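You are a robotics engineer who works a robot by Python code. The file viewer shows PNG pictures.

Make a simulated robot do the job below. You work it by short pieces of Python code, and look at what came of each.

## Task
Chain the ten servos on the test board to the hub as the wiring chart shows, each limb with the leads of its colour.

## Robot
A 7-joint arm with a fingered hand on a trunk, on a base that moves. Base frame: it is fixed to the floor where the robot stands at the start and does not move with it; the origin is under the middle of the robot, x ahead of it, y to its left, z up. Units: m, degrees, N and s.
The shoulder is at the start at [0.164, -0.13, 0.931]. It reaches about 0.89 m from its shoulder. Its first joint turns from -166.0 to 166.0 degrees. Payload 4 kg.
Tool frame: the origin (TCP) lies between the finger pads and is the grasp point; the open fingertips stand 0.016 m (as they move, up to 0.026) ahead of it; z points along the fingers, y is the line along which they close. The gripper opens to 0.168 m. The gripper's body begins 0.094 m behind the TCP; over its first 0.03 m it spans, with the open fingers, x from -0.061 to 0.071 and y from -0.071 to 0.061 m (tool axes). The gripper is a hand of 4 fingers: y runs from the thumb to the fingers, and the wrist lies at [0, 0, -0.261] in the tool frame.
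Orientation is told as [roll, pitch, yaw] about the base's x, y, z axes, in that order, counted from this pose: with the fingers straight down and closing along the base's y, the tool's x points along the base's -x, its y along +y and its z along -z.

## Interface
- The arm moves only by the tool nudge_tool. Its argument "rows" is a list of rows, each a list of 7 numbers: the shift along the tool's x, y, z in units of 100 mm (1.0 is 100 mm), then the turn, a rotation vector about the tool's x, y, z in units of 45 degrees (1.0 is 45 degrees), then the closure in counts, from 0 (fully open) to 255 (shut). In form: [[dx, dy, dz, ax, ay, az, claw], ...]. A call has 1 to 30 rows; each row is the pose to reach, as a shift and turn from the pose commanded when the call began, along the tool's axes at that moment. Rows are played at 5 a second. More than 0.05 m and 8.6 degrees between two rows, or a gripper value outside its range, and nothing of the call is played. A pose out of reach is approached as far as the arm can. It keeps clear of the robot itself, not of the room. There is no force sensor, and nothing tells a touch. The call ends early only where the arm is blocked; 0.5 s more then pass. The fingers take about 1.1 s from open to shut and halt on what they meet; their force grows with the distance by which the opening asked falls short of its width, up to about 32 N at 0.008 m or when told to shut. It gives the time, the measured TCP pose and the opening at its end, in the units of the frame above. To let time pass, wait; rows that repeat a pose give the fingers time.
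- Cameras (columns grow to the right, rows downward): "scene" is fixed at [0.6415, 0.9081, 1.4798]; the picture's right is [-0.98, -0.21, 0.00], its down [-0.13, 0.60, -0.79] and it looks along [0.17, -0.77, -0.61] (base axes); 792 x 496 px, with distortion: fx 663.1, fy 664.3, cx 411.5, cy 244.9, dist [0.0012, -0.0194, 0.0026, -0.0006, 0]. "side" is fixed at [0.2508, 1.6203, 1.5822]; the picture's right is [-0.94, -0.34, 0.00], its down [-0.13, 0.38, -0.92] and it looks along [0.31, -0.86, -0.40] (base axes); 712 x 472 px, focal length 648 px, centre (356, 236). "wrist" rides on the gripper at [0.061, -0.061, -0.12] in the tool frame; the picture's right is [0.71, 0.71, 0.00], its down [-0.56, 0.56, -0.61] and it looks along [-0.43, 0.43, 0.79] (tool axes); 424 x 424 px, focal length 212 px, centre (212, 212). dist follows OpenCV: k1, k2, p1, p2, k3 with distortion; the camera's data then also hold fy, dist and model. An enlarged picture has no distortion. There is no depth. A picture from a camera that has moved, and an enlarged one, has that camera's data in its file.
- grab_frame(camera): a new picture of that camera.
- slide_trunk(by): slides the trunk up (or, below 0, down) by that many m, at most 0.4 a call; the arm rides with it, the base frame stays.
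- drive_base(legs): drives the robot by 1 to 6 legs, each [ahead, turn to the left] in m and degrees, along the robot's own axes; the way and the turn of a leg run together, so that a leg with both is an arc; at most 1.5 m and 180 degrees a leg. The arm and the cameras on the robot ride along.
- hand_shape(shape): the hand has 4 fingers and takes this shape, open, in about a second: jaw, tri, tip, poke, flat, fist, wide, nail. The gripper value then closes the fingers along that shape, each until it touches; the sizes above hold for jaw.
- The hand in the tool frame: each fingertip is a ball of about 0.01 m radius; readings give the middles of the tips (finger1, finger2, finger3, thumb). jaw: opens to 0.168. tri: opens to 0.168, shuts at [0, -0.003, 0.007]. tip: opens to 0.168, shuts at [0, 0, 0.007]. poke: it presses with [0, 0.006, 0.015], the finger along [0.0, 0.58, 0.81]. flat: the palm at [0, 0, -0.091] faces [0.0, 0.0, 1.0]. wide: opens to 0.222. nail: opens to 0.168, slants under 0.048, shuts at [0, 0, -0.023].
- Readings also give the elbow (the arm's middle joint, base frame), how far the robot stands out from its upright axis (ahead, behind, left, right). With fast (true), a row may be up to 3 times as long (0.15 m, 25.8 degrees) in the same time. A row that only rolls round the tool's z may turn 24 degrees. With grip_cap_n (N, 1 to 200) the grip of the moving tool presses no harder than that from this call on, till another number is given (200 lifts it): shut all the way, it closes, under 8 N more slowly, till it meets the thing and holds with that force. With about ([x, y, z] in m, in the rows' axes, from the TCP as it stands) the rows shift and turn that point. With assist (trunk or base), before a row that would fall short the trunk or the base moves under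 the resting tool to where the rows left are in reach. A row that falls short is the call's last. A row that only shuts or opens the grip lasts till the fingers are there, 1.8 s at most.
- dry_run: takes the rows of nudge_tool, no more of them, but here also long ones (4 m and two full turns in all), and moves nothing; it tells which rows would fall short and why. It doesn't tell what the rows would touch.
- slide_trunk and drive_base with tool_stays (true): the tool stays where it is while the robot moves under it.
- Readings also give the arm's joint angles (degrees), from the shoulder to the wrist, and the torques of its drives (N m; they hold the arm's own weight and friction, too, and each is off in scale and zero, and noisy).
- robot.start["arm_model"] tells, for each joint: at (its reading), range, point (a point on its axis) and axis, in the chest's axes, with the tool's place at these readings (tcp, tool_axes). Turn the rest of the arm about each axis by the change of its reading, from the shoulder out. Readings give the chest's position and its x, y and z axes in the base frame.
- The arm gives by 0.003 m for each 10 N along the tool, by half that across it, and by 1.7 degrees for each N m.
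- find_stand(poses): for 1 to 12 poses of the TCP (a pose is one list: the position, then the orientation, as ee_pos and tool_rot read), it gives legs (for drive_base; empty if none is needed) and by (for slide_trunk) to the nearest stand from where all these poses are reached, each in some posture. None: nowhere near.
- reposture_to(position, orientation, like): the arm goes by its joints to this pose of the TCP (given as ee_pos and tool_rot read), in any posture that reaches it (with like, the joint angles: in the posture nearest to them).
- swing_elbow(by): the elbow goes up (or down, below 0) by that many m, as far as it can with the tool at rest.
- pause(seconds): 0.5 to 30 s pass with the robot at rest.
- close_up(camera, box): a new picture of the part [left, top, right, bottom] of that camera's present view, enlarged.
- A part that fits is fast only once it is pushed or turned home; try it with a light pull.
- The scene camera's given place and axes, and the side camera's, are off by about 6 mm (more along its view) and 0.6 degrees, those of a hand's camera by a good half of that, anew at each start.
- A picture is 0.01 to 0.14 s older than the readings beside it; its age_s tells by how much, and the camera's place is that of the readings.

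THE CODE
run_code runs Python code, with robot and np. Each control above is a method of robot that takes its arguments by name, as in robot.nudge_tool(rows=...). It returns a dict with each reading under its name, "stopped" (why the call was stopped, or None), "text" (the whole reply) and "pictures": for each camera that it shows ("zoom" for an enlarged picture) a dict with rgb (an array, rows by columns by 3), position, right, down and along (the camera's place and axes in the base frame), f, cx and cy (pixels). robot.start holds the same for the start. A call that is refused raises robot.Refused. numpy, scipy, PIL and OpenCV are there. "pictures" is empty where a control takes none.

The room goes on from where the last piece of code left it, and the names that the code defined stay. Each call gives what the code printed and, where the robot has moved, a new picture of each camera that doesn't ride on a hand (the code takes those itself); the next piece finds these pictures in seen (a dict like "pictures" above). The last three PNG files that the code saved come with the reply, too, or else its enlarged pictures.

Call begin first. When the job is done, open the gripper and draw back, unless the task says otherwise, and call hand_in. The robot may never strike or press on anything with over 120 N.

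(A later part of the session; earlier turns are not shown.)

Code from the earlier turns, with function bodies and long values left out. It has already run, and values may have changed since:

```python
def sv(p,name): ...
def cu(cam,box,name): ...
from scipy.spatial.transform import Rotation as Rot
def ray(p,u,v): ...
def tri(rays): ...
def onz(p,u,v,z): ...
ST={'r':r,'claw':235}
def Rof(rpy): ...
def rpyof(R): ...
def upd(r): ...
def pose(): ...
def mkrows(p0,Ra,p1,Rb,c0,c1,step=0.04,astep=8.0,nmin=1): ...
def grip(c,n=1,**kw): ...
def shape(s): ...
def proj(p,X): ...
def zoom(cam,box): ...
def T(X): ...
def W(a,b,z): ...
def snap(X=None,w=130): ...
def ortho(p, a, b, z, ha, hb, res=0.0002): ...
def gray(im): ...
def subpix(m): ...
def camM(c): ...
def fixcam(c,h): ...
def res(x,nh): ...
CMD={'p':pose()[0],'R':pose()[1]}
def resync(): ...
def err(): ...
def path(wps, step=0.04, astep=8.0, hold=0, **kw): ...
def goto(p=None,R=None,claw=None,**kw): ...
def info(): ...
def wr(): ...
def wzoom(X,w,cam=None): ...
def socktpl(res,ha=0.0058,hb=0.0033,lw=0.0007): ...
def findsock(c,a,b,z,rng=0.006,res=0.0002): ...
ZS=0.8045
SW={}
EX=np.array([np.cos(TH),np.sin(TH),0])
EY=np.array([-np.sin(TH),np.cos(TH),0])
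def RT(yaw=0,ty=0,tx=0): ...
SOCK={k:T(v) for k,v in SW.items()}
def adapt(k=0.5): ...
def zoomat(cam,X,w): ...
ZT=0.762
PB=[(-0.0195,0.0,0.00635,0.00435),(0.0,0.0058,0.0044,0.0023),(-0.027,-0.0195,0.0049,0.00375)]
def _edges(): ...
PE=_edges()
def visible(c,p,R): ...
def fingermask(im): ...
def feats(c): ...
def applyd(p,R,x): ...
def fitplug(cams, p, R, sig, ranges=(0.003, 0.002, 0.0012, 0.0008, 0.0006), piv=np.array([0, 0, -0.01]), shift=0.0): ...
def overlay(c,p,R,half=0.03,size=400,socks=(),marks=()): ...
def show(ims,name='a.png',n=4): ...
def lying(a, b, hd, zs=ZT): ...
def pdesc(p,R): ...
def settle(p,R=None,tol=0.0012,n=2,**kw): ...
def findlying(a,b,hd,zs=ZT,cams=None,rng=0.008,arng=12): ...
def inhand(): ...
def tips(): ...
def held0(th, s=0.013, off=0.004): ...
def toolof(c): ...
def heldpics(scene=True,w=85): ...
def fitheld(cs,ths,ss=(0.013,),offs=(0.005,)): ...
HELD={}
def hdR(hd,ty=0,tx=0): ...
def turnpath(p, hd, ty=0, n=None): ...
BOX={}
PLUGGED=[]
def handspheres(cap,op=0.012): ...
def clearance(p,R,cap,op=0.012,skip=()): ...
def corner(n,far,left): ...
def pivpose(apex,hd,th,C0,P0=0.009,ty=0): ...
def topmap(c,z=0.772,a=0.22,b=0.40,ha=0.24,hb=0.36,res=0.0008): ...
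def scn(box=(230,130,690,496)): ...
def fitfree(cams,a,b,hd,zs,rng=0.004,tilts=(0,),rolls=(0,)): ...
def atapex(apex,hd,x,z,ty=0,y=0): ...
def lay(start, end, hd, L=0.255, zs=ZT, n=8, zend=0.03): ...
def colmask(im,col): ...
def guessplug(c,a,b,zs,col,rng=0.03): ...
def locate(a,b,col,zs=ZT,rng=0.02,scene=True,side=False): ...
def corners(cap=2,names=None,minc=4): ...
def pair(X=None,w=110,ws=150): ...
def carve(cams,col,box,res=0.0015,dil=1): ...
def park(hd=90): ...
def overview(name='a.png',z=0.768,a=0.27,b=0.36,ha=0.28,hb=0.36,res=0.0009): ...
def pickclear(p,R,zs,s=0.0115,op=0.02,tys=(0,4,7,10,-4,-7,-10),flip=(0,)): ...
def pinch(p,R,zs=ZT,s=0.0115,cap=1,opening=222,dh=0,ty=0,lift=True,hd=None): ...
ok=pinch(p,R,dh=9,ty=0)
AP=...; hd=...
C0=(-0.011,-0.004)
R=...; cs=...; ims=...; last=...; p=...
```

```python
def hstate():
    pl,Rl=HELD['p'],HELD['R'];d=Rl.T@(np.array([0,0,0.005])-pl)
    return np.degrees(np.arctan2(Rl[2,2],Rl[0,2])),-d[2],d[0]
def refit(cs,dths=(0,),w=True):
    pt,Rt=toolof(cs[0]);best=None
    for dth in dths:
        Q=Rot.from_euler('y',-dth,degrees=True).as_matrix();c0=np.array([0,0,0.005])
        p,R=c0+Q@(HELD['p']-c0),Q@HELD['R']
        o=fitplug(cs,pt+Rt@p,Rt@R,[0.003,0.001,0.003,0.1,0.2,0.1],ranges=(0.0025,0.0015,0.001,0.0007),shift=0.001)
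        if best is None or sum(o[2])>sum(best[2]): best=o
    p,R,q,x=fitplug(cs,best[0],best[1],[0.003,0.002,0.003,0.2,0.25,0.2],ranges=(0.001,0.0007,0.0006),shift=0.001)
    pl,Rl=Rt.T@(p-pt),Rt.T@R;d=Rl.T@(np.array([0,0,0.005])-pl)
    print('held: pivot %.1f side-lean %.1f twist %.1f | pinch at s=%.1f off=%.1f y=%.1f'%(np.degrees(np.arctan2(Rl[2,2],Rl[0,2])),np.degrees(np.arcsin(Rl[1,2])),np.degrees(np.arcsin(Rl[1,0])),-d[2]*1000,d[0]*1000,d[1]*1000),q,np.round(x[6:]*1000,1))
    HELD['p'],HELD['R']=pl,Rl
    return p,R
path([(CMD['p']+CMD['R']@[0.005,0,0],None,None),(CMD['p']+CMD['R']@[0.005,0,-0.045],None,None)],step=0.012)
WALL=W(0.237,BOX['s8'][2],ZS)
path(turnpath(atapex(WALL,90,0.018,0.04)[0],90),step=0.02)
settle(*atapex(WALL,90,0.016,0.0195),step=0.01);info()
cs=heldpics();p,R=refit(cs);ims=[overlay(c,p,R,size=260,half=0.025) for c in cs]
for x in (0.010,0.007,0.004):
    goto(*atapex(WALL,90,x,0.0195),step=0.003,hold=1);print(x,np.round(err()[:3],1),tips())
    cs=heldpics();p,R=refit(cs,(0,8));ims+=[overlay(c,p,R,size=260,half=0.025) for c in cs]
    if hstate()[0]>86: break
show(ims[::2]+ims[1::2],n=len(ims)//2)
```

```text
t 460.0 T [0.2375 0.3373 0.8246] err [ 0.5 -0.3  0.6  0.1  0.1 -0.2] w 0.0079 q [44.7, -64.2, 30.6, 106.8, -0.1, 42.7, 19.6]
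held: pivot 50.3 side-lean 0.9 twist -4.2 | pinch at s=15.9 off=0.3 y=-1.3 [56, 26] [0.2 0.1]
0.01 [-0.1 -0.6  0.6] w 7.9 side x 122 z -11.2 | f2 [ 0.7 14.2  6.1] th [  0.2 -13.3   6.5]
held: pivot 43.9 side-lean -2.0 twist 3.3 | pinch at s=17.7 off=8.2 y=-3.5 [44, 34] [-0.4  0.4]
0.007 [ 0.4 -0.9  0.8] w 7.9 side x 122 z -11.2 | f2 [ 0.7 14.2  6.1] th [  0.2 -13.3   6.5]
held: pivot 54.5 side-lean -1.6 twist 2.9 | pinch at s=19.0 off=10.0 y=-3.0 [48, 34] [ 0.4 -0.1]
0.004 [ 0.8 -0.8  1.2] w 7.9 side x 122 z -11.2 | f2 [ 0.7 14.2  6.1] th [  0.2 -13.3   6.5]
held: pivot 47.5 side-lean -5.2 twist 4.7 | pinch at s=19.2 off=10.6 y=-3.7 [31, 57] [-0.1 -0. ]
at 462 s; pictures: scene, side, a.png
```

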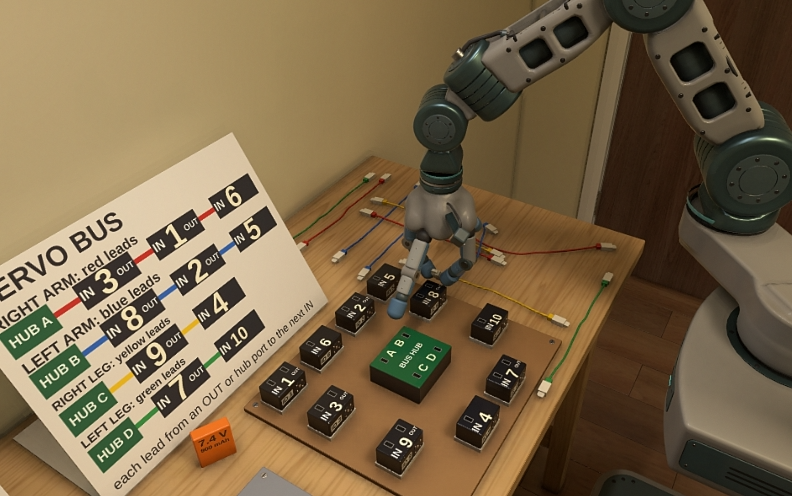

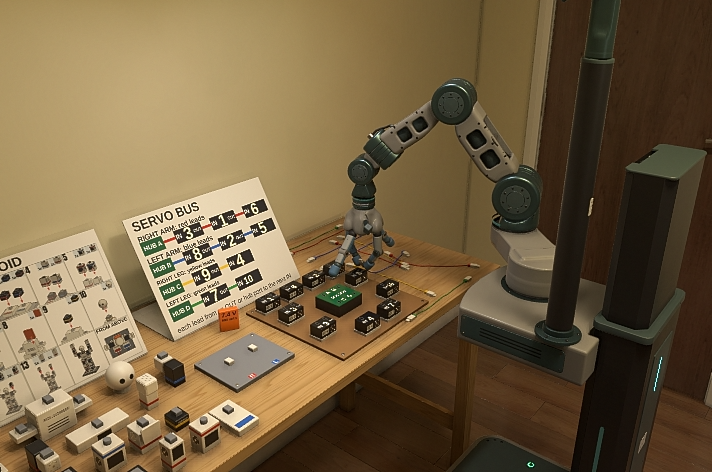

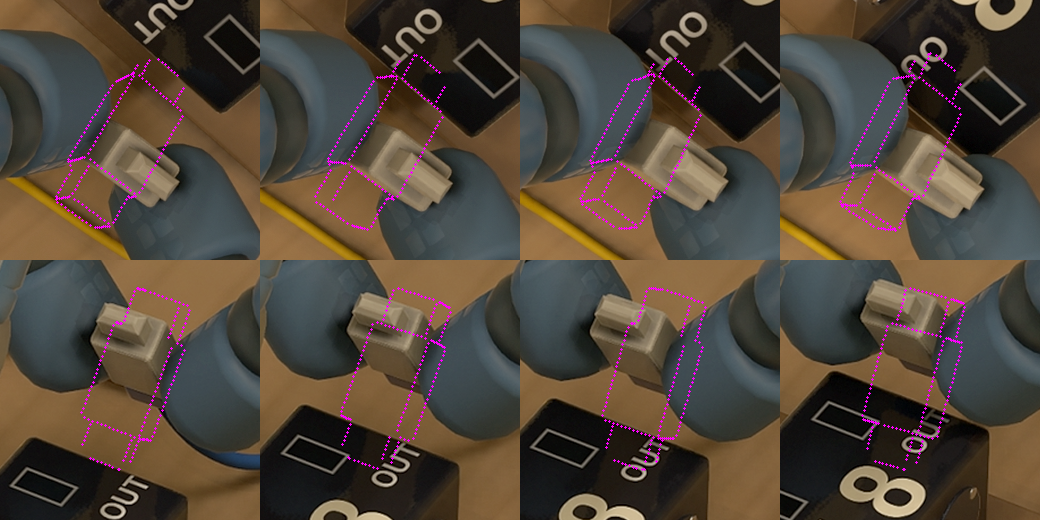

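```python
path([(CMD['p']-0.02*EY+[0,0,0.02],None,None),(W(0.19,0.262,0.83),None,None),(W(0.19,0.262,0.795),None,None),(W(0.19,0.275,0.783),None,None)],step=0.012,hold=1)
grip(210,1);goto(CMD['p']+[0,0,0.08],step=0.02);park(90);overview()
```

```text
at 470 s; pictures: scene, side, a.png
```

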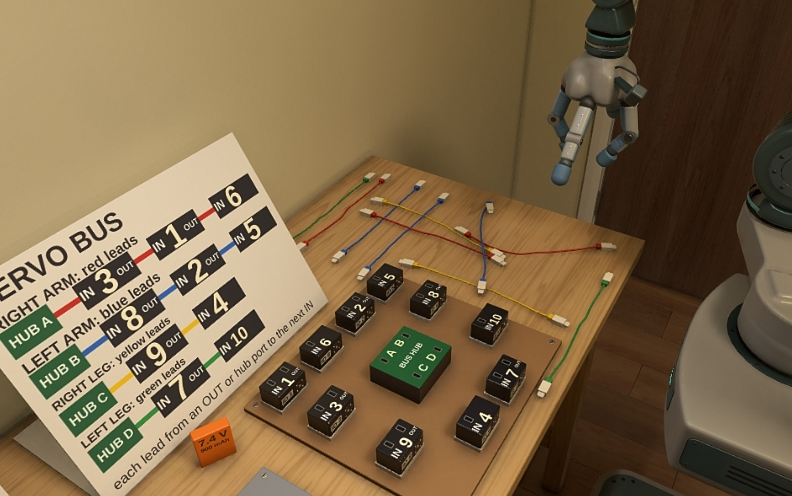

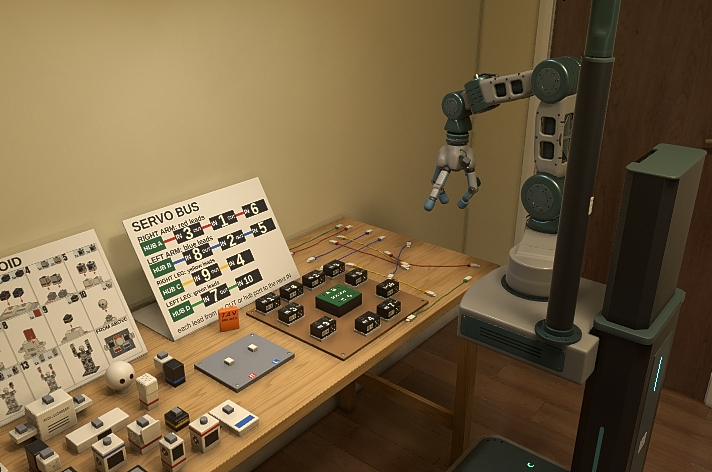

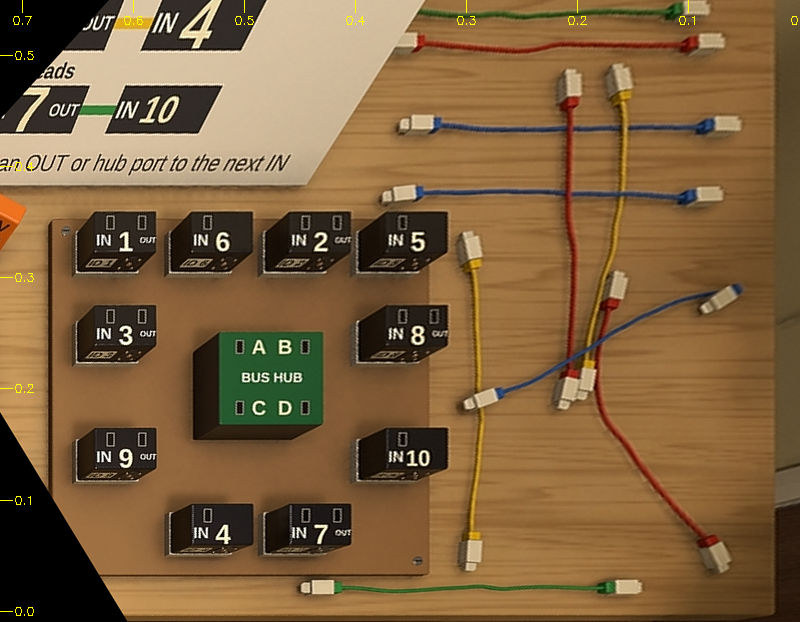

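```python
C0T=np.array([0,0,0.007])
def hstate():
    pl,Rl=HELD['p'],HELD['R'];d=Rl.T@(C0T-pl)
    return np.degrees(np.arctan2(Rl[2,2],Rl[0,2])),-d[2],d[0],np.degrees(np.arcsin(Rl[1,2])),np.degrees(np.arcsin(Rl[1,0])),d[1]
def refit(cs,dths=(0,),dxs=(0,),tag=''):
    pt,Rt=toolof(cs[0]);best=None
    for dth in dths:
      for dx in dxs:
        Q=Rot.from_euler('y',-dth,degrees=True).as_matrix()
        p,R=C0T+Q@(HELD['p']-C0T),Q@HELD['R'];p=p+R[:,0]*dx
        o=fitplug(cs,pt+Rt@p,Rt@R,[0.003,0.001,0.003,0.1,0.2,0.1],ranges=(0.0025,0.0015,0.001,0.0007),shift=0.001)
        if best is None or sum(o[2])>sum(best[2]): best=o
    p,R,q,x=fitplug(cs,best[0],best[1],[0.003,0.002,0.003,0.2,0.25,0.2],ranges=(0.001,0.0007,0.0006),shift=0.001)
    HELD['p'],HELD['R'],HELD['q']=Rt.T@(p-pt),Rt.T@R,q;HELD['pt'],HELD['Rt']=pt,Rt
    h=hstate();print(tag,'piv %.1f s %.1f off %.1f lean %.1f twist %.1f y %.1f'%(h[0],h[1]*1000,h[2]*1000,h[3],h[4],h[5]*1000),q,'w %.1f'%(ST['r']['grip_width']*1000))
    return p,R
IMS=[]
def look(dths=(0,),dxs=(0,),tag='',marks=(),socks=(),scene=True):
    cs=heldpics(scene);p,R=refit(cs,dths,dxs,tag)
    IMS.append([overlay(c,p,R,size=240,half=0.025,marks=marks,socks=socks) for c in cs]);ST['cs']=cs
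    return p,R
def flush(n=6):
    I=IMS[-n:];IMS.clear()
    if I: show([i[0] for i in I]+[i[-1] for i in I],n=len(I))
def setflat(ty=0,s=0.0115):
    HELD['p'],HELD['R']=held0(ty,s,0.006)
def apexinplug(AP):
    A=HELD['Rt'].T@(AP-HELD['pt']);return A,HELD['R'].T@(A-HELD['p'])
def moveapex(AP,Ades,step=0.003):
    A,_=apexinplug(AP);goto(CMD['p']+HELD['Rt']@(A-Ades),step=step,hold=1)
def tipup(AP,hd,goal=62,seat=0.003):
    settle(*atapex(AP,hd,-0.004,0.0215),tol=0.0008)
    look(marks=[AP],tag='over')
    if HELD['q'][0]<70: raise RuntimeError('plug not seen')
    for i in range(3):
        th,s_,off=hstate()[:3]
        if off<seat+0.0006: break
        Ad=HELD['p']+HELD['R']@[-0.00435+min(off-seat,0.0035)+0.0005,0,-(s_+0.004)]
        moveapex(AP,Ad);look((0,6),(0,0.002),marks=[AP],tag='seat')
    sc=0.0238
    Ad=HELD['p']+HELD['R']@[-0.0048,0,-sc];moveapex(AP,Ad)
    pt,Rt=toolof(wr());HELD['pt'],HELD['Rt']=pt,Rt
    for i in range(8):
        th,s_,off=hstate()[:3]
        if th>goal-4: break
        d=min(15,goal-th);Q=Rot.from_euler('y',-d,degrees=True).as_matrix()
        Ad=C0T+Q@(HELD['p']+HELD['R']@[-0.00375+0.004*np.radians(d),0,-sc]-C0T)
        moveapex(AP,Ad);look((d*0.5,d),marks=[AP],tag='tip')
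        print('    apex in plug',np.round(apexinplug(AP)[1]*1000,1))
        if HELD['q'][0]<60 or ST['r']['grip_width']<0.007: raise RuntimeError('plug lost?')
        if hstate()[2]<-0.002: break
settle(W(0.192,0.276,0.84),hdR(108),claw=200);ST['hd']=108
p,R,ims=locate(0.19,0.283,'blue',side=True);show(ims,'b.png')
ok=pinch(p,R)
if ok:
    AP=corner('s8',0,1);hd=135
    goto(CMD['p']+[0,0,0.05],step=0.015)
    path(turnpath(atapex(AP,hd,-0.003,0.04)[0],hd),step=0.02)
    setflat()
    try: tipup(AP,hd)
    finally: flush(7)
```

```text
guess 1.59 0.1912 0.2854 108
centre [0.1903 0.2861 0.7684] heading 109.8 down -2.7 widthaxis az 19.8 el 0.3 [128, 47]
{'rear': (15.8, 'table'), 'front': (-11.4, 's10')}
Traceback (most recent call last):
  File "code59", line 55, in <module>
    ok=pinch(p,R)
  File "code55", line 7, in pinch
    if min([v[0] for v in cl.values()]+[9])<0: raise RuntimeError('no room')
                                               ^^^^^^^^^^^^^^^^^^^^^^^^^^^^^
RuntimeError: no room
at 473 s; pictures: scene, side, b.png
```

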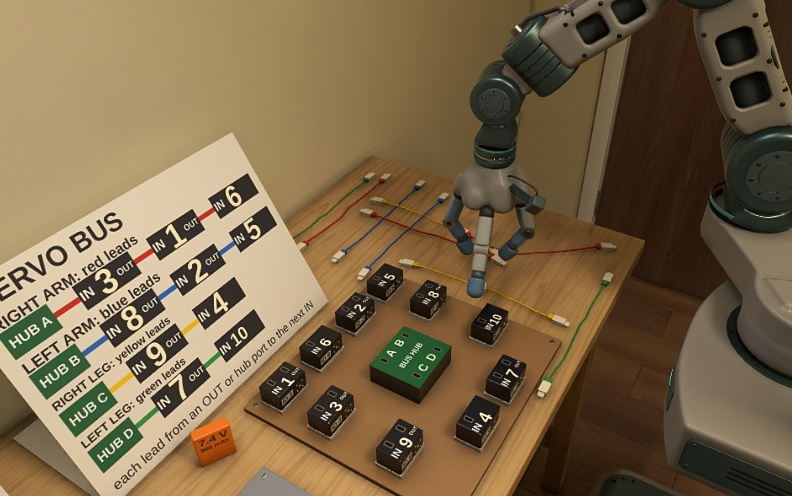

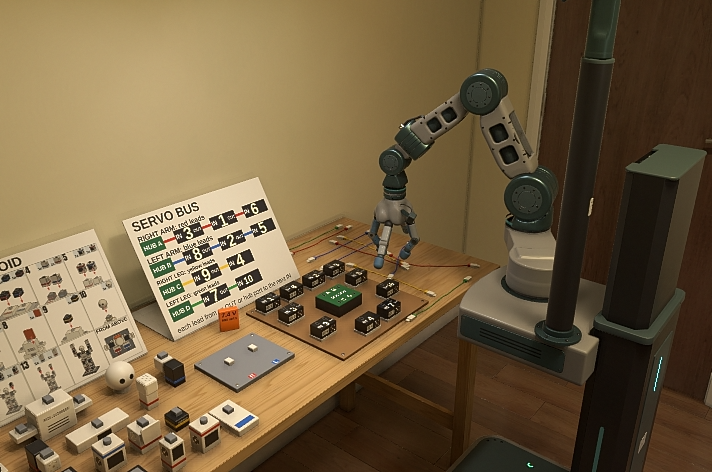

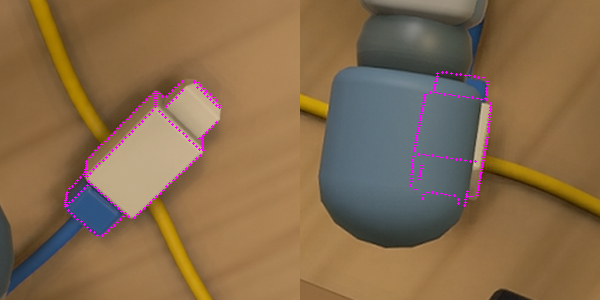

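```python
def putdown(a,b,hd,zs=ZT,up=0.05):
    path(turnpath(W(a,b,max(CMD['p'][2],zs+0.03)),hd),step=0.015)
    goto(W(a,b,zs+0.0172),step=0.008,hold=1);grip(218,1);goto(CMD['p']+[0,0,up]-CMD['R']@[0.006,0,0],step=0.02,claw=200,hold=1)
ok=pinch(p,R,dh=-10)
if ok:
    putdown(0.188,0.262,90,up=0.055)
    p,R,ims=locate(0.188,0.263,'blue',side=True);show(ims,'b.png')
```

```text
{'rear': (15.8, 'table'), 'front': (7.8, 'board')}
pinch [-0.7 -0.4  3.5  0.4  0.1  0.1] contact z 0.7793 w 13.8 side x 123 z -12.0 | f2 [ 0.2 16.   7.6] th [ -0.9 -20.    7.3]
lifted w 6.3 side x 122 z -11.5 | f2 [ 0.4 13.1  8.2] th [ -0.2 -16.2   7. ]
guess 1.04 0.1924 0.2650 90
centre [0.1912 0.2669 0.7703] heading 95.8 down 1.7 widthaxis az -1.2 el -76.1 [104, 99]
at 485 s; pictures: scene, side, b.png
```

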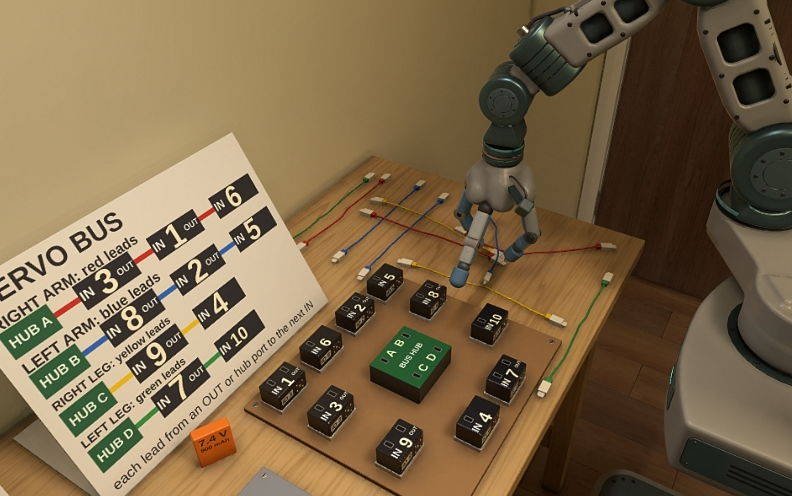

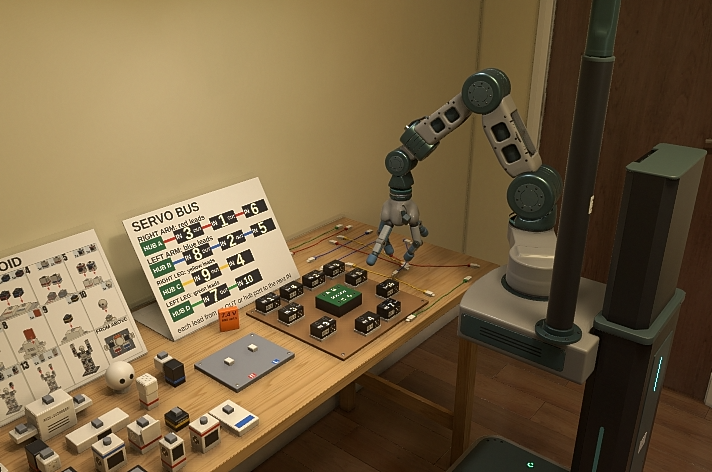

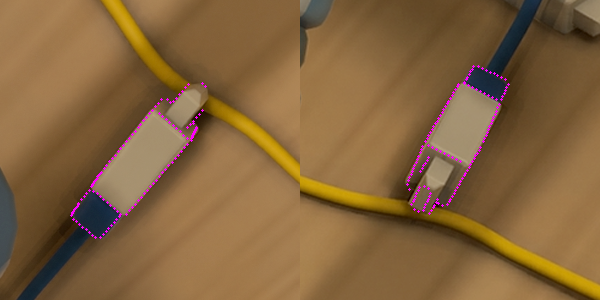

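```python
PBW=list(PB);MODE={'thin':False}
def mode(thin):
    global PB,PE
    MODE['thin']=thin;PB=[(a,b,t,w) for a,b,w,t in PBW] if thin else list(PBW);PE=_edges()
def tipup(AP,hd,goal=62,seat=0.003,minoff=-0.002):
    HX,BX=PB[0][3],PB[2][3]
    settle(*atapex(AP,hd,-0.004,0.0215),tol=0.0008)
    look(marks=[AP],tag='over')
    if HELD['q'][0]<60: raise RuntimeError('plug not seen')
    for i in range(3):
        th,s_,off=hstate()[:3]
        if off<seat+0.0006: break
        Ad=HELD['p']+HELD['R']@[-HX+min(off-seat,0.0035)+0.0005,0,-(s_+0.004)]
        moveapex(AP,Ad);look((0,6),(0,0.002),marks=[AP],tag='seat')
    sc=0.0238
    Ad=HELD['p']+HELD['R']@[-HX-0.0006,0,-sc];moveapex(AP,Ad)
    pt,Rt=toolof(wr());HELD['pt'],HELD['Rt']=pt,Rt
    for i in range(8):
        th,s_,off=hstate()[:3]
        if th>goal-4: break
        d=min(15,goal-th);Q=Rot.from_euler('y',-d,degrees=True).as_matrix()
        Ad=C0T+Q@(HELD['p']+HELD['R']@[-BX+0.004*np.radians(d),0,-sc]-C0T)
        moveapex(AP,Ad);look((d*0.5,d),marks=[AP],tag='tip')
        print('    apex in plug',np.round(apexinplug(AP)[1]*1000,1))
        if HELD['q'][0]<55 or ST['r']['grip_width']<(0.002 if MODE['thin'] else 0.007): raise RuntimeError('plug lost?')
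        if hstate()[2]<minoff: break
pinch(p,R,opening=226);ok=ST['r']['grip_width']>0.002
if ok:
    mode(True);grip(255,1,grip_cap_n=2)
    AP=corner('s8',0,1);hd=135
    goto(CMD['p']+[0,0,0.05],step=0.015)
    path(turnpath(atapex(AP,hd,-0.003,0.04)[0],hd),step=0.02)
    HELD['p'],HELD['R']=held0(0,0.0115,0.003)
    try: tipup(AP,hd,goal=75,seat=0.004)
    finally: flush(7)
```

```text
{'rear': (15.8, 'table'), 'front': (7.8, 'board')}
pinch [-0.1  1.3  0.8  0.1  0.  -0.1] contact z 0.7766 w 5.3 side x 124 z -12.0 | f2 [-0.4 11.6  5.6] th [  0.2 -11.4   6.1]
lifted w 4.4 side x 122 z -11.5 | f2 [-0.6 11.3  6.6] th [  0.2 -11.4   6.1]
over piv -1.0 s 10.9 off 0.9 lean 0.1 twist -3.9 y 0.1 [84, 83] w 2.8
tip piv 16.4 s 10.5 off -0.6 lean 2.0 twist -1.6 y -0.1 [70, 79] w 1.1
    apex in plug [ -5.3   0.3 -22.3]
Traceback (most recent call last):
  File "code61", line 35, in <module>
    try: tipup(AP,hd,goal=75,seat=0.004)
         ~~~~~^^^^^^^^^^^^^^^^^^^^^^^^^^
  File "code61", line 26, in tipup
    if HELD['q'][0]<55 or ST['r']['grip_width']<(0.002 if MODE['thin'] else 0.007): raise RuntimeError('plug lost?')
                                                                                    ^^^^^^^^^^^^^^^^^^^^^^^^^^^^^^^^
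RuntimeError: plug lost?
at 500 s; pictures: scene, side, a.png
```

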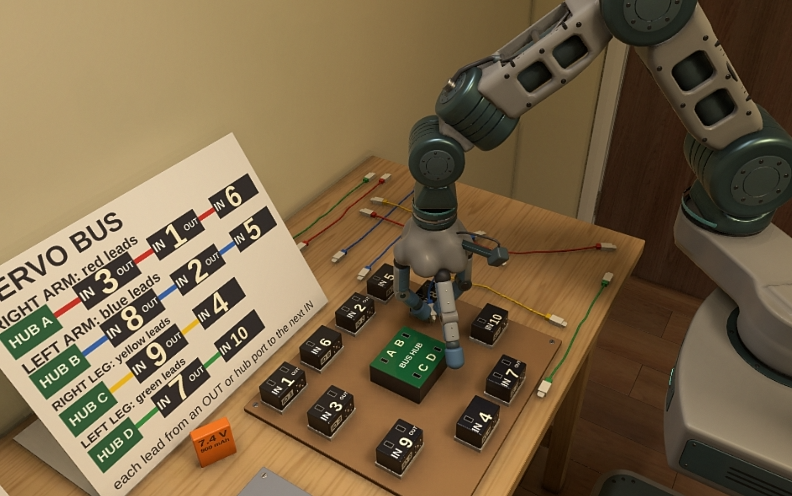

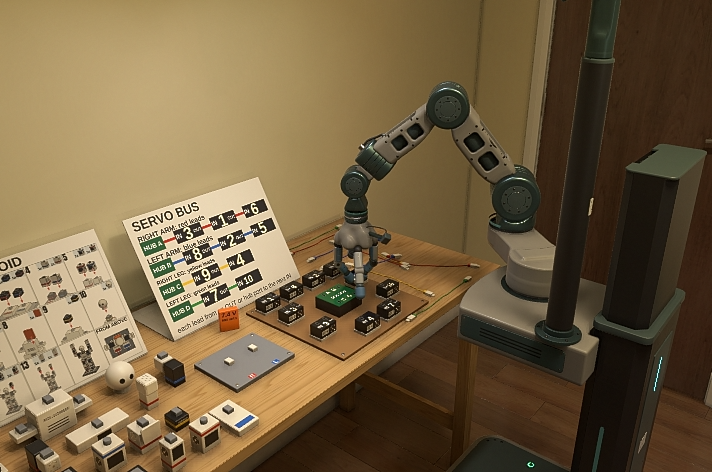

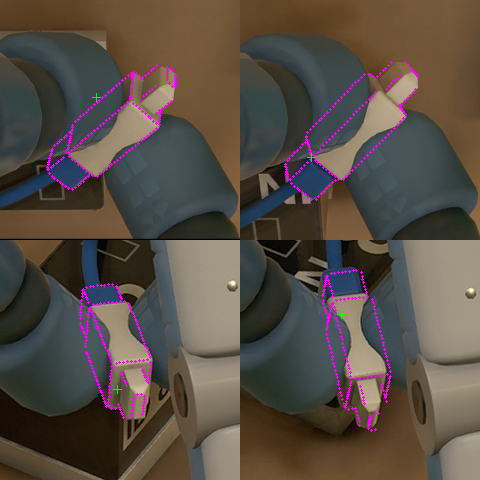

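```python
def tipmore(AP,goal=62,minoff=-0.002,sc=0.0245,dmax=15):
    BX=PB[2][3]
    for i in range(8):
        th,s_,off=hstate()[:3]
        if th>goal-4: break
        d=min(dmax,goal-th);Q=Rot.from_euler('y',-d,degrees=True).as_matrix()
        Ad=C0T+Q@(HELD['p']+HELD['R']@[-BX+0.004*np.radians(d),0,-sc]-C0T)
        moveapex(AP,Ad);look((d*0.5,d),marks=[AP],tag='tip')
        print('    apex in plug',np.round(apexinplug(AP)[1]*1000,1),tips())
        if HELD['q'][0]<55: raise RuntimeError('plug lost?')
        if hstate()[2]<minoff: break
try: tipmore(AP,goal=66,minoff=-0.0035)
finally: flush(7)
```

```text
tip piv 35.0 s 9.3 off -1.1 lean 2.8 twist -1.0 y -0.1 [69, 69] w 1.2
    apex in plug [ -5.9   0.7 -21.8] w 1.2 side x 116 z -6.4 | f2 [-0.1 10.1  5.8] th [ 0.1 -7.9  6.7]
tip piv 57.7 s 8.3 off -1.7 lean 4.8 twist -0.2 y 0.1 [90, 65] w 1.2
    apex in plug [ -6.1  -0.7 -25.2] w 1.2 side x 116 z -6.4 | f2 [-0.1 10.1  5.8] th [-0.3 -9.3  6. ]
tip piv 67.7 s 8.7 off -1.4 lean 4.3 twist -0.7 y -0.4 [83, 102] w 1.2
    apex in plug [ -4.5   0.3 -23.9] w 1.2 side x 116 z -6.4 | f2 [-0.1 10.1  5.8] th [-0.3 -9.3  6. ]
at 503 s; pictures: scene, side, a.png
```

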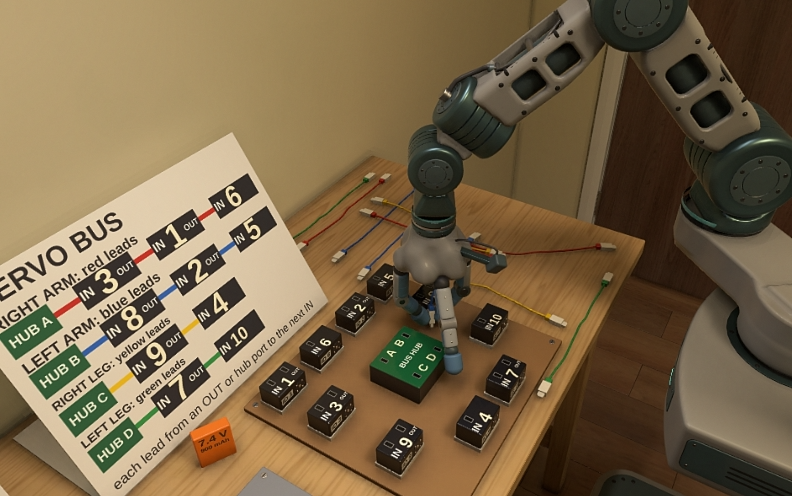

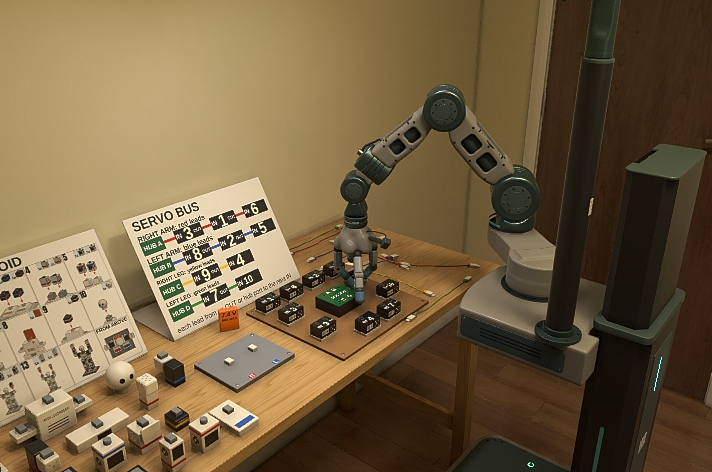

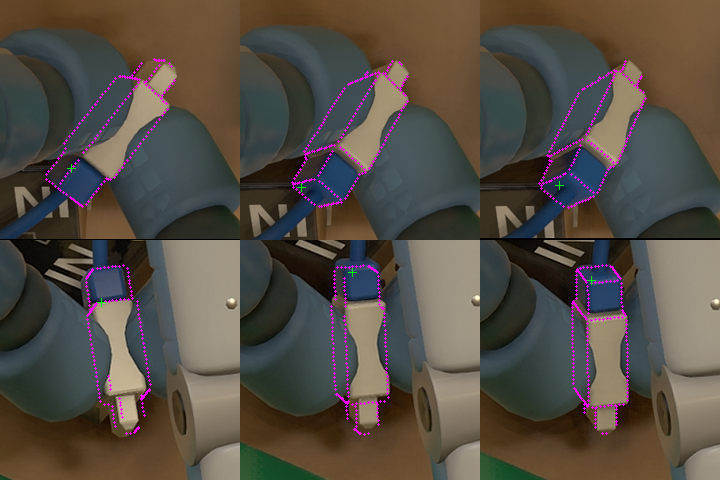

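```python
C0T=np.array([0,0,0.005])
try: tipmore(AP,goal=91,minoff=-0.0045,dmax=10)
finally: flush(7)
```

```text
tip piv 81.6 s 10.7 off -2.7 lean 5.9 twist -0.7 y -0.1 [80, 97] w 1.1
    apex in plug [ -7.1  -0.  -24.1] w 1.1 side x 116 z -6.4 | f2 [-0.1 10.1  5.8] th [-0.3 -9.3  6. ]
tip piv 89.4 s 12.7 off -5.2 lean 5.4 twist 0.1 y -0.8 [79, 108] w 1.1
    apex in plug [ -6.7   0.3 -25.4] w 1.1 side x 116 z -6.4 | f2 [-0.1 10.1  5.8] th [-0.3 -9.3  6. ]
at 505 s; pictures: scene, side, a.png
```

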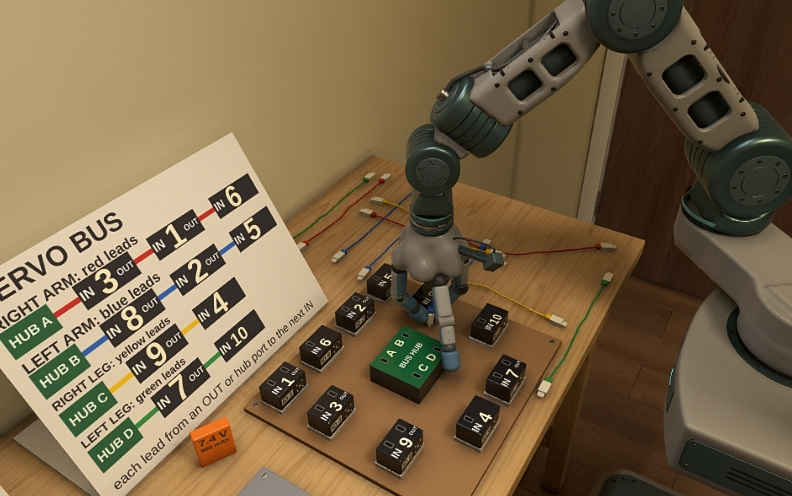

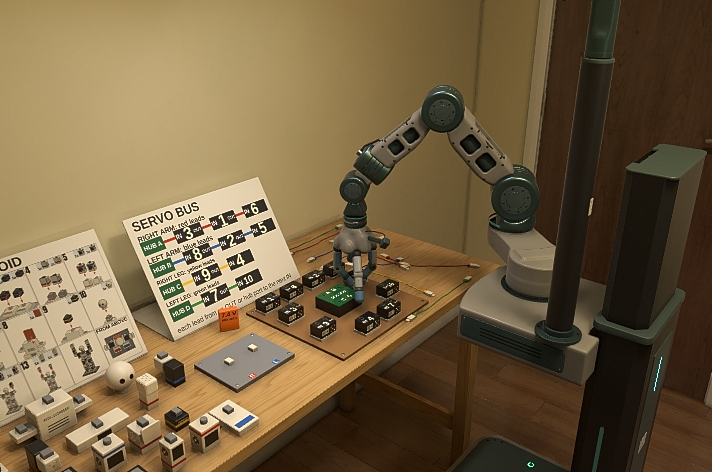

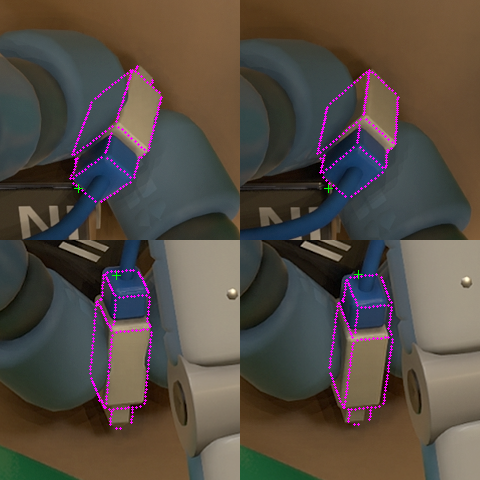

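```python
def toolfor(sock,hd,h,dxy=(0,0)):
    Rp=hdR(hd)   # wanted plug axes: like the tool's, z down
    Rt=Rp@HELD['R'].T
    return SW[sock]+[0,0,h]+dxy[0]*EX+dxy[1]*EY-Rt@HELD['p'],Rt
def plugerr(sock,hd):
    p=HELD['pt']+HELD['Rt']@HELD['p'];R=HELD['Rt']@HELD['R'];tip=p+R[:,2]*0.007
    e=T(tip)-SOCK[sock];a=Rot.from_matrix(hdR(hd).T@R).as_rotvec(degrees=True)
    print('   tip rel. socket mm',np.round(e*1000,1),'angles',np.round(a,1));return e,a
path([(CMD['p']+CMD['R']@[0.003,0,0],None,None)],step=0.003,hold=1)
goto(CMD['p']+[0,0,0.04],step=0.008,hold=1)
look((0,-10),tag='free')
if HELD['q'][0]>55:
    p1,R1=toolfor('8o',180,0.016);print(rpyof(R1),clearance(*toolfor('8o',180,0),2))
    path([(p1+[0,0,0.008],hdR(160),None),(p1,R1,None)],step=0.012,hold=1);ST['hd']=180
    look(tag='above',socks=['8o','8i']);plugerr('8o',180)
flush()
```

```text
free piv 76.3 s 12.1 off -4.8 lean 7.2 twist 0.1 y -0.4 [102, 87] w 1.1
[ -7.4199 -13.6346 -17.7134] {'pinch': (np.float64(-0.8), 's8'), 'front': (np.float64(-13.1), 's10')}
above piv 80.7 s 12.8 off -4.5 lean 5.2 twist -1.7 y -1.0 [104, 86] w 1.1
   tip rel. socket mm [ 4.2 -0.2  9.2] angles [ 2.  -4.6 -2.4]
at 510 s; pictures: scene, side, a.png
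```

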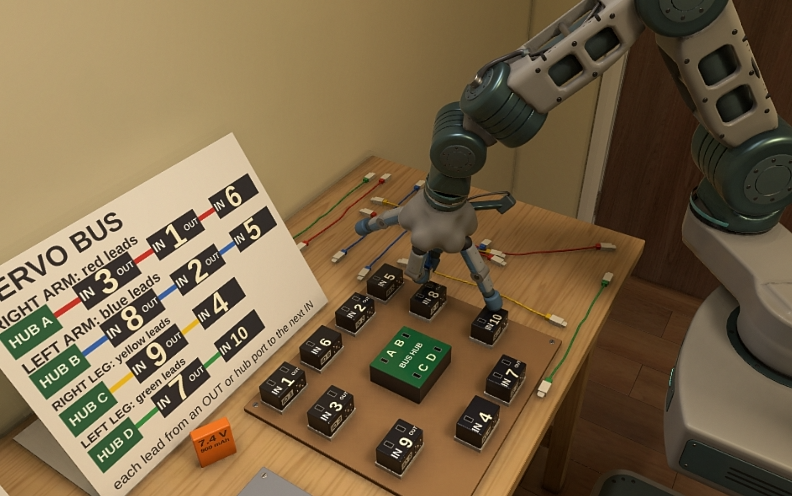

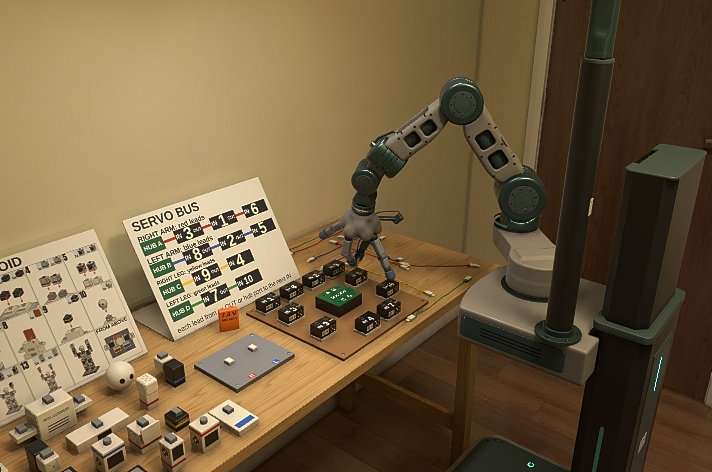

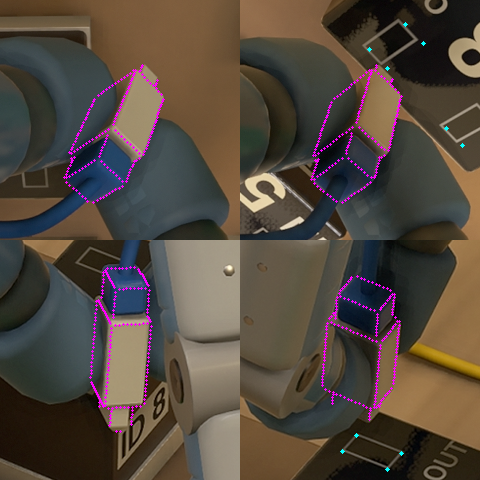

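```python
def regist(c,names,rng=0.005,thr=0.6):
    d=[]
    for k in names:
        X,v=findsock(c,SOCK[k][0],SOCK[k][1],ZS,rng)
        if v>thr: d.append(X-SOCK[k])
        print('  ',k,np.round((X-SOCK[k])[:2]*1000,1),'%.2f'%v,end='')
    print()
    return np.mean(d,0) if d else None
print(ST['cs'][0]['age_s']);regist(ST['cs'][0],['8o'])
upd(robot.pause(seconds=1));info()
c=wr();regist(wzoom(SW['8o'],100,c),['8o','8i']);regist(wzoom(SW['5i'],100,c),['5i']);regist(wzoom(SW['10i'],100,c),['10i'])
print(ST['r']['robot x, y, heading'],ST['r']['chest position'],ST['r']['chest axes'])
goto(CMD['p']+[0,0,0.015],hdR(180),step=0.01,hold=3);info()
c=wr();regist(wzoom(SW['8o'],100,c),['8o','8i'])
```

```text
0.116
   8o [ 0.4 -1.6] 0.89
t 510.9 T [0.2503 0.3667 0.8374] err [ 2.5  0.2  0.  -0.1 -0.3  0. ] w 0.0011 q [45.1, -79.8, 27.5, 111.8, 16.1, 32.0, -65.7]
   8o [ 0.4 -1.2] 0.88   8i [ 0.4 -1.1] 0.97
   5i [-0.2 -0.9] 0.41
   10i [-5.  -2.3] 0.21
[0.2505, 0.2795, -19.1] [0.2507, 0.2814, 1.0636] [[0.9436, -0.331, 0.0], [0.331, 0.9436, 0.0], [0.0, 0.0, 1.0]]
t 512.0 T [0.249  0.3669 0.852 ] err [ 1.2  0.3 -0.4 -0.1 -0.3  0.1] w 0.0011 q [43.9, -66.7, 30.1, 100.9, 0.1, 48.7, -66.8]
   8o [-0.6 -0.5] 0.94   8i [-0.6 -0.5] 0.93
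at 512 s; pictures: scene, side, 848_zoom.png, 849_zoom.png, 852_zoom.png
```

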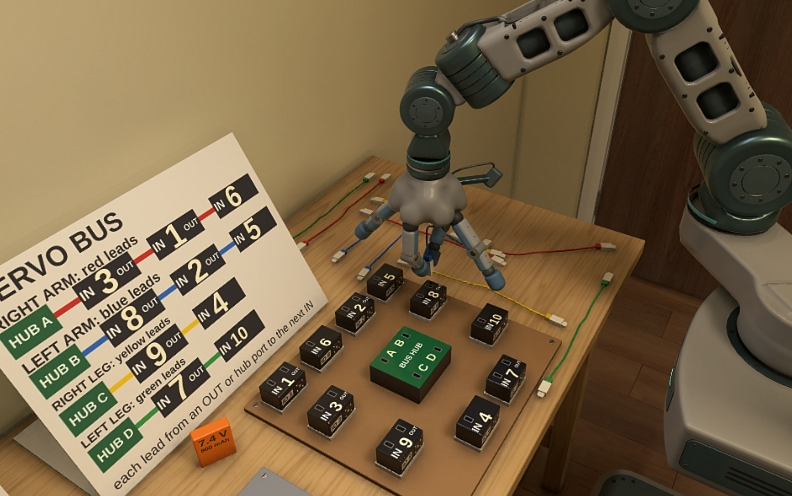

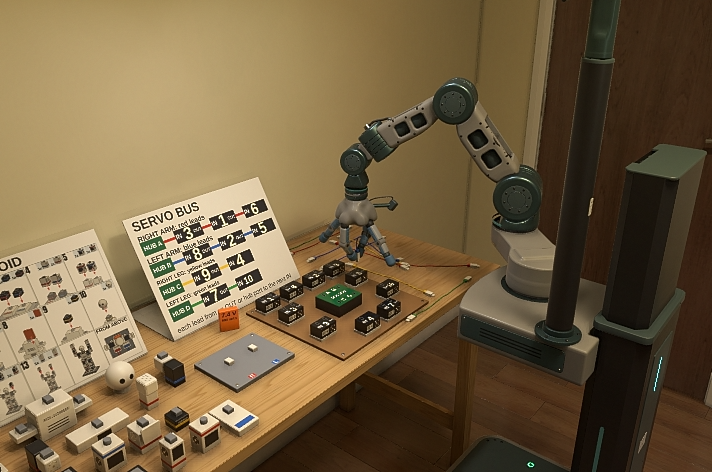

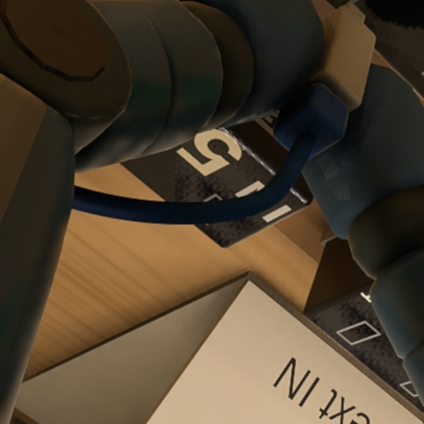

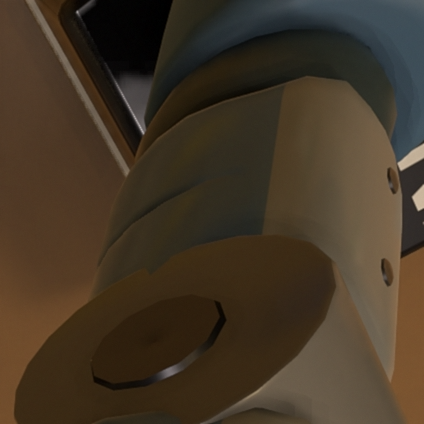

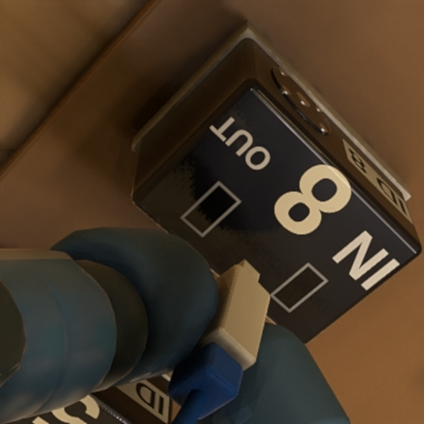

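```python
def nosepush(WALL,hd,goal=90,n=5,over=0.0):
    NX=PB[1][3]
    def xc(zw):
        # tool x of the plug's foremost point below the wall's top
        P=np.array([HELD['p']+HELD['R']@[x,0,z] for x,z0,z1 in ((NX,0,0.0058),(PB[0][3],-0.01,0)) for z in np.linspace(z0,z1,12)])
        P=P[P[:,2]>zw];return P[:,0].max()
    tipz=(HELD['p']+HELD['R']@[0,0,0.007])[2];zw=max(0.0178,tipz-0.005)
    x0=xc(zw)+0.003
    goto(atapex(WALL,hd,x0+0.002,zw+0.012)[0],hdR(hd),step=0.012);ST['hd']=hd
    settle(*atapex(WALL,hd,x0,zw),step=0.005,tol=0.001)
    look(tag='wall')
    for i in range(n):
        th=hstate()[0]
        if th>goal-2.5: break
        A=HELD['Rt'].T@(WALL-HELD['pt']);L=0.021
        d=min(12,goal+over-th);gap=A[0]-xc(A[2])
        goto(CMD['p']+HELD['Rt']@[max(gap,0)+L*np.radians(d)*1.05,0,0]+[0,0,0],step=0.002,hold=1)
        look((0,d),tag='push')
        if HELD['q'][0]<50: raise RuntimeError('plug lost?')
    goto(CMD['p']-CMD['R']@[0.003,0,0],step=0.003);goto(CMD['p']+[0,0,0.014],step=0.007,hold=1)
    look((0,-6),tag='after')
try: nosepush(W(BOX['s8'][1],0.372,ZS),180,goal=94)
finally: flush()
```

```text
wall piv 81.7 s 11.9 off -5.2 lean 5.1 twist 0.1 y -0.4 [108, 78] w 1.1
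push piv 98.3 s 12.9 off -4.6 lean 3.8 twist -1.0 y -0.8 [89, 85] w 1.1
after piv 94.5 s 12.2 off -4.9 lean 3.6 twist 0.2 y -0.5 [107, 93] w 1.1
at 517 s; pictures: scene, side, a.png
```

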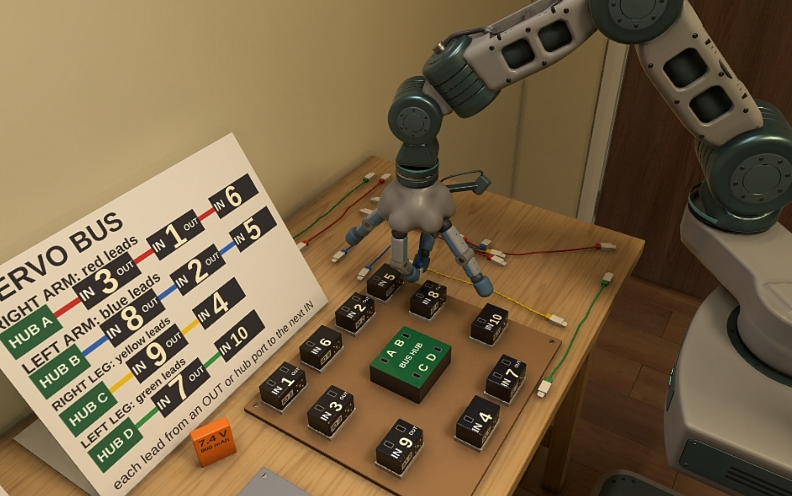

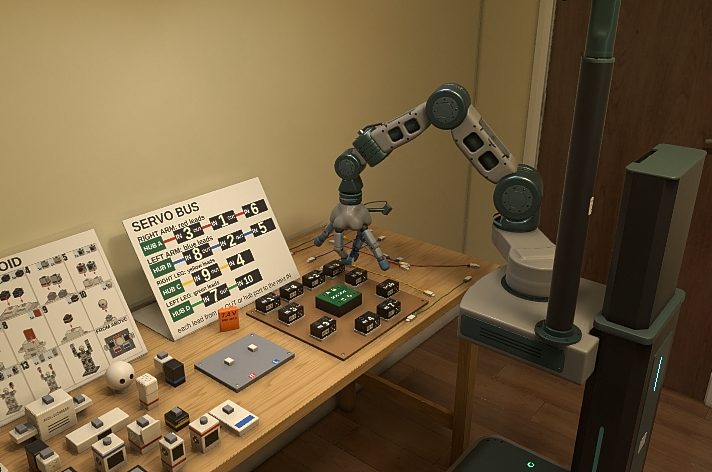

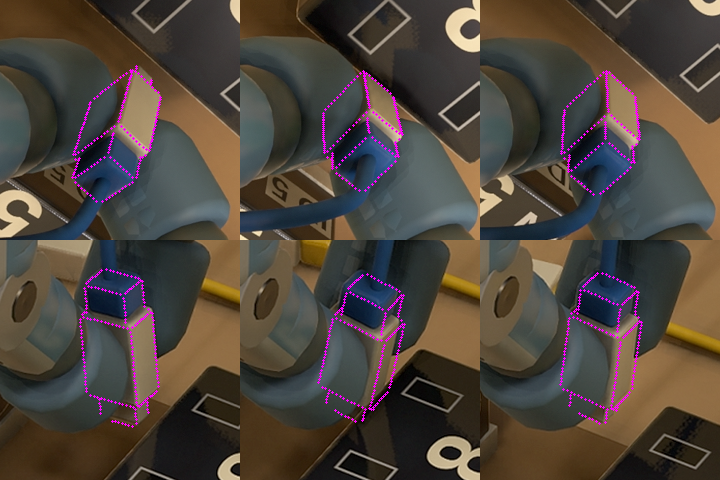

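```python
SCOFF={}
def sib(sock):
    if sock in 'ABCD': return [sock]+[k for k in 'ABCD' if k!=sock and k not in PLUGGED]
    o=sock[:-1]+('o' if sock[-1]=='i' else 'i'); return [sock]+([o] if o in SOCK and o not in PLUGGED else [])
def regcam(c,names,rng=0.004,thr=0.7):
    for k in names:
        uv=proj(c,SW[k])[0];H,Wd=c['rgb'].shape[:2]
        if not(10<uv[0]<Wd-10 and 10<uv[1]<H-10): continue
        X,v=findsock(c,SOCK[k][0],SOCK[k][1],ZS,rng)
        if v>thr: return W(*X)-SW[k]
    return None
def shifted(c,d):
    c=dict(c);c['position']=c['position']-d;return c
def looks(sock,hd,tag='',dths=(0,)):
    p,R=pose();X=p+R@[0.004,0,0.02];c0=wr()
    cw=wzoom(X,100,c0);cs=zoomat('scene',X,125)
    dw=regcam(cw,sib(sock));ds=regcam(cs,sib(sock))
    if ds is not None: SCOFF[sock]=ds
    cw=shifted(cw,dw if dw is not None else np.zeros(3));cs=shifted(cs,SCOFF.get(sock,np.zeros(3)))
    pt,Rt=toolof(cw);best=None
    for dth in dths:
        Q=Rot.from_euler('y',-dth,degrees=True).as_matrix();p,R=C0T+Q@(HELD['p']-C0T),Q@HELD['R']
        o=fitplug([cw,cs],pt+Rt@p,Rt@R,[0.002,0.002,0.002,0.1,0.1,0.1],ranges=(0.0018,0.0012,0.0008,0.0006),shift=0.0005)
        if best is None or sum(o[2])>sum(best[2]): best=o
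    p,R,q,x=best
    HELD['p'],HELD['R'],HELD['q'],HELD['pt'],HELD['Rt']=Rt.T@(p-pt),Rt.T@R,q,pt,Rt
    h=hstate();tip=p+R[:,2]*0.007;e=T(tip)-SOCK[sock];a=Rot.from_matrix(hdR(hd).T@R).as_rotvec(degrees=True)
    print(tag,'tip',np.round(e*1000,1),'ang',np.round(a,1),'| piv %.0f s %.1f off %.1f'%(h[0],h[1]*1000,h[2]*1000),q,'reg',None if dw is None else np.round(dw[:2]*1000,1),None if ds is None else np.round(ds[:2]*1000,1),'shift',np.round(x[6:]*1000,1),'errz %.1f'%err()[2])
    IMS.append([overlay(c,p,R,size=280,half=0.022,socks=[sock]) for c in (cw,cs)]);ST['cs']=[cw,cs]
    return e,a
def correct(sock,hd,h,rot=True,step=0.004,gain=1.0):
    # move so that the nose's tip gets to height h over the socket's mouth
    p=HELD['pt']+HELD['Rt']@HELD['p'];R=HELD['Rt']@HELD['R'];tip=p+R[:,2]*0.007
    dR=hdR(hd)@R.T if rot else np.eye(3)
    d=SW[sock]+[0,0,h]-tip;d[:2]*=gain
    goto(CMD['p']+d+(np.eye(3)-dR)@(tip-HELD['pt']),dR@CMD['R'],step=step,astep=3,hold=2)
sock,hd='8o',180
print(clearance(*toolfor(sock,hd,0),2))
goto(*toolfor(sock,hd,0.016),step=0.008,hold=2)
looks(sock,hd,'above');correct(sock,hd,0.005)
looks(sock,hd,'5mm');correct(sock,hd,0.002,rot=False)
looks(sock,hd,'2mm');flush()
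```

```text
{'rear': (np.float64(25.0), 's5'), 'pinch': (np.float64(0.5), 's8'), 'front': (np.float64(24.4), 's10')}
above tip [1.7 0.1 9.6] ang [ 0.1 -0.   0.2] | piv 95 s 12.3 off -5.0 [111, 76] reg None [-0.  -0.4] shift [0.1 0.1] errz 0.7
5mm tip [ 0.1 -0.4  4. ] ang [-0.   0.2 -0.2] | piv 94 s 13.7 off -4.4 [104, 89] reg None [-0.1 -0.4] shift [-0.6 -0.2] errz 1.4
2mm tip [-0.3  1.4  3.1] ang [ 0.3  0.  -0. ] | piv 94 s 12.9 off -4.8 [107, 93] reg None [-0.  -0.2] shift [0.1 0. ] errz -0.1
at 519 s; pictures: scene, side, a.png
```

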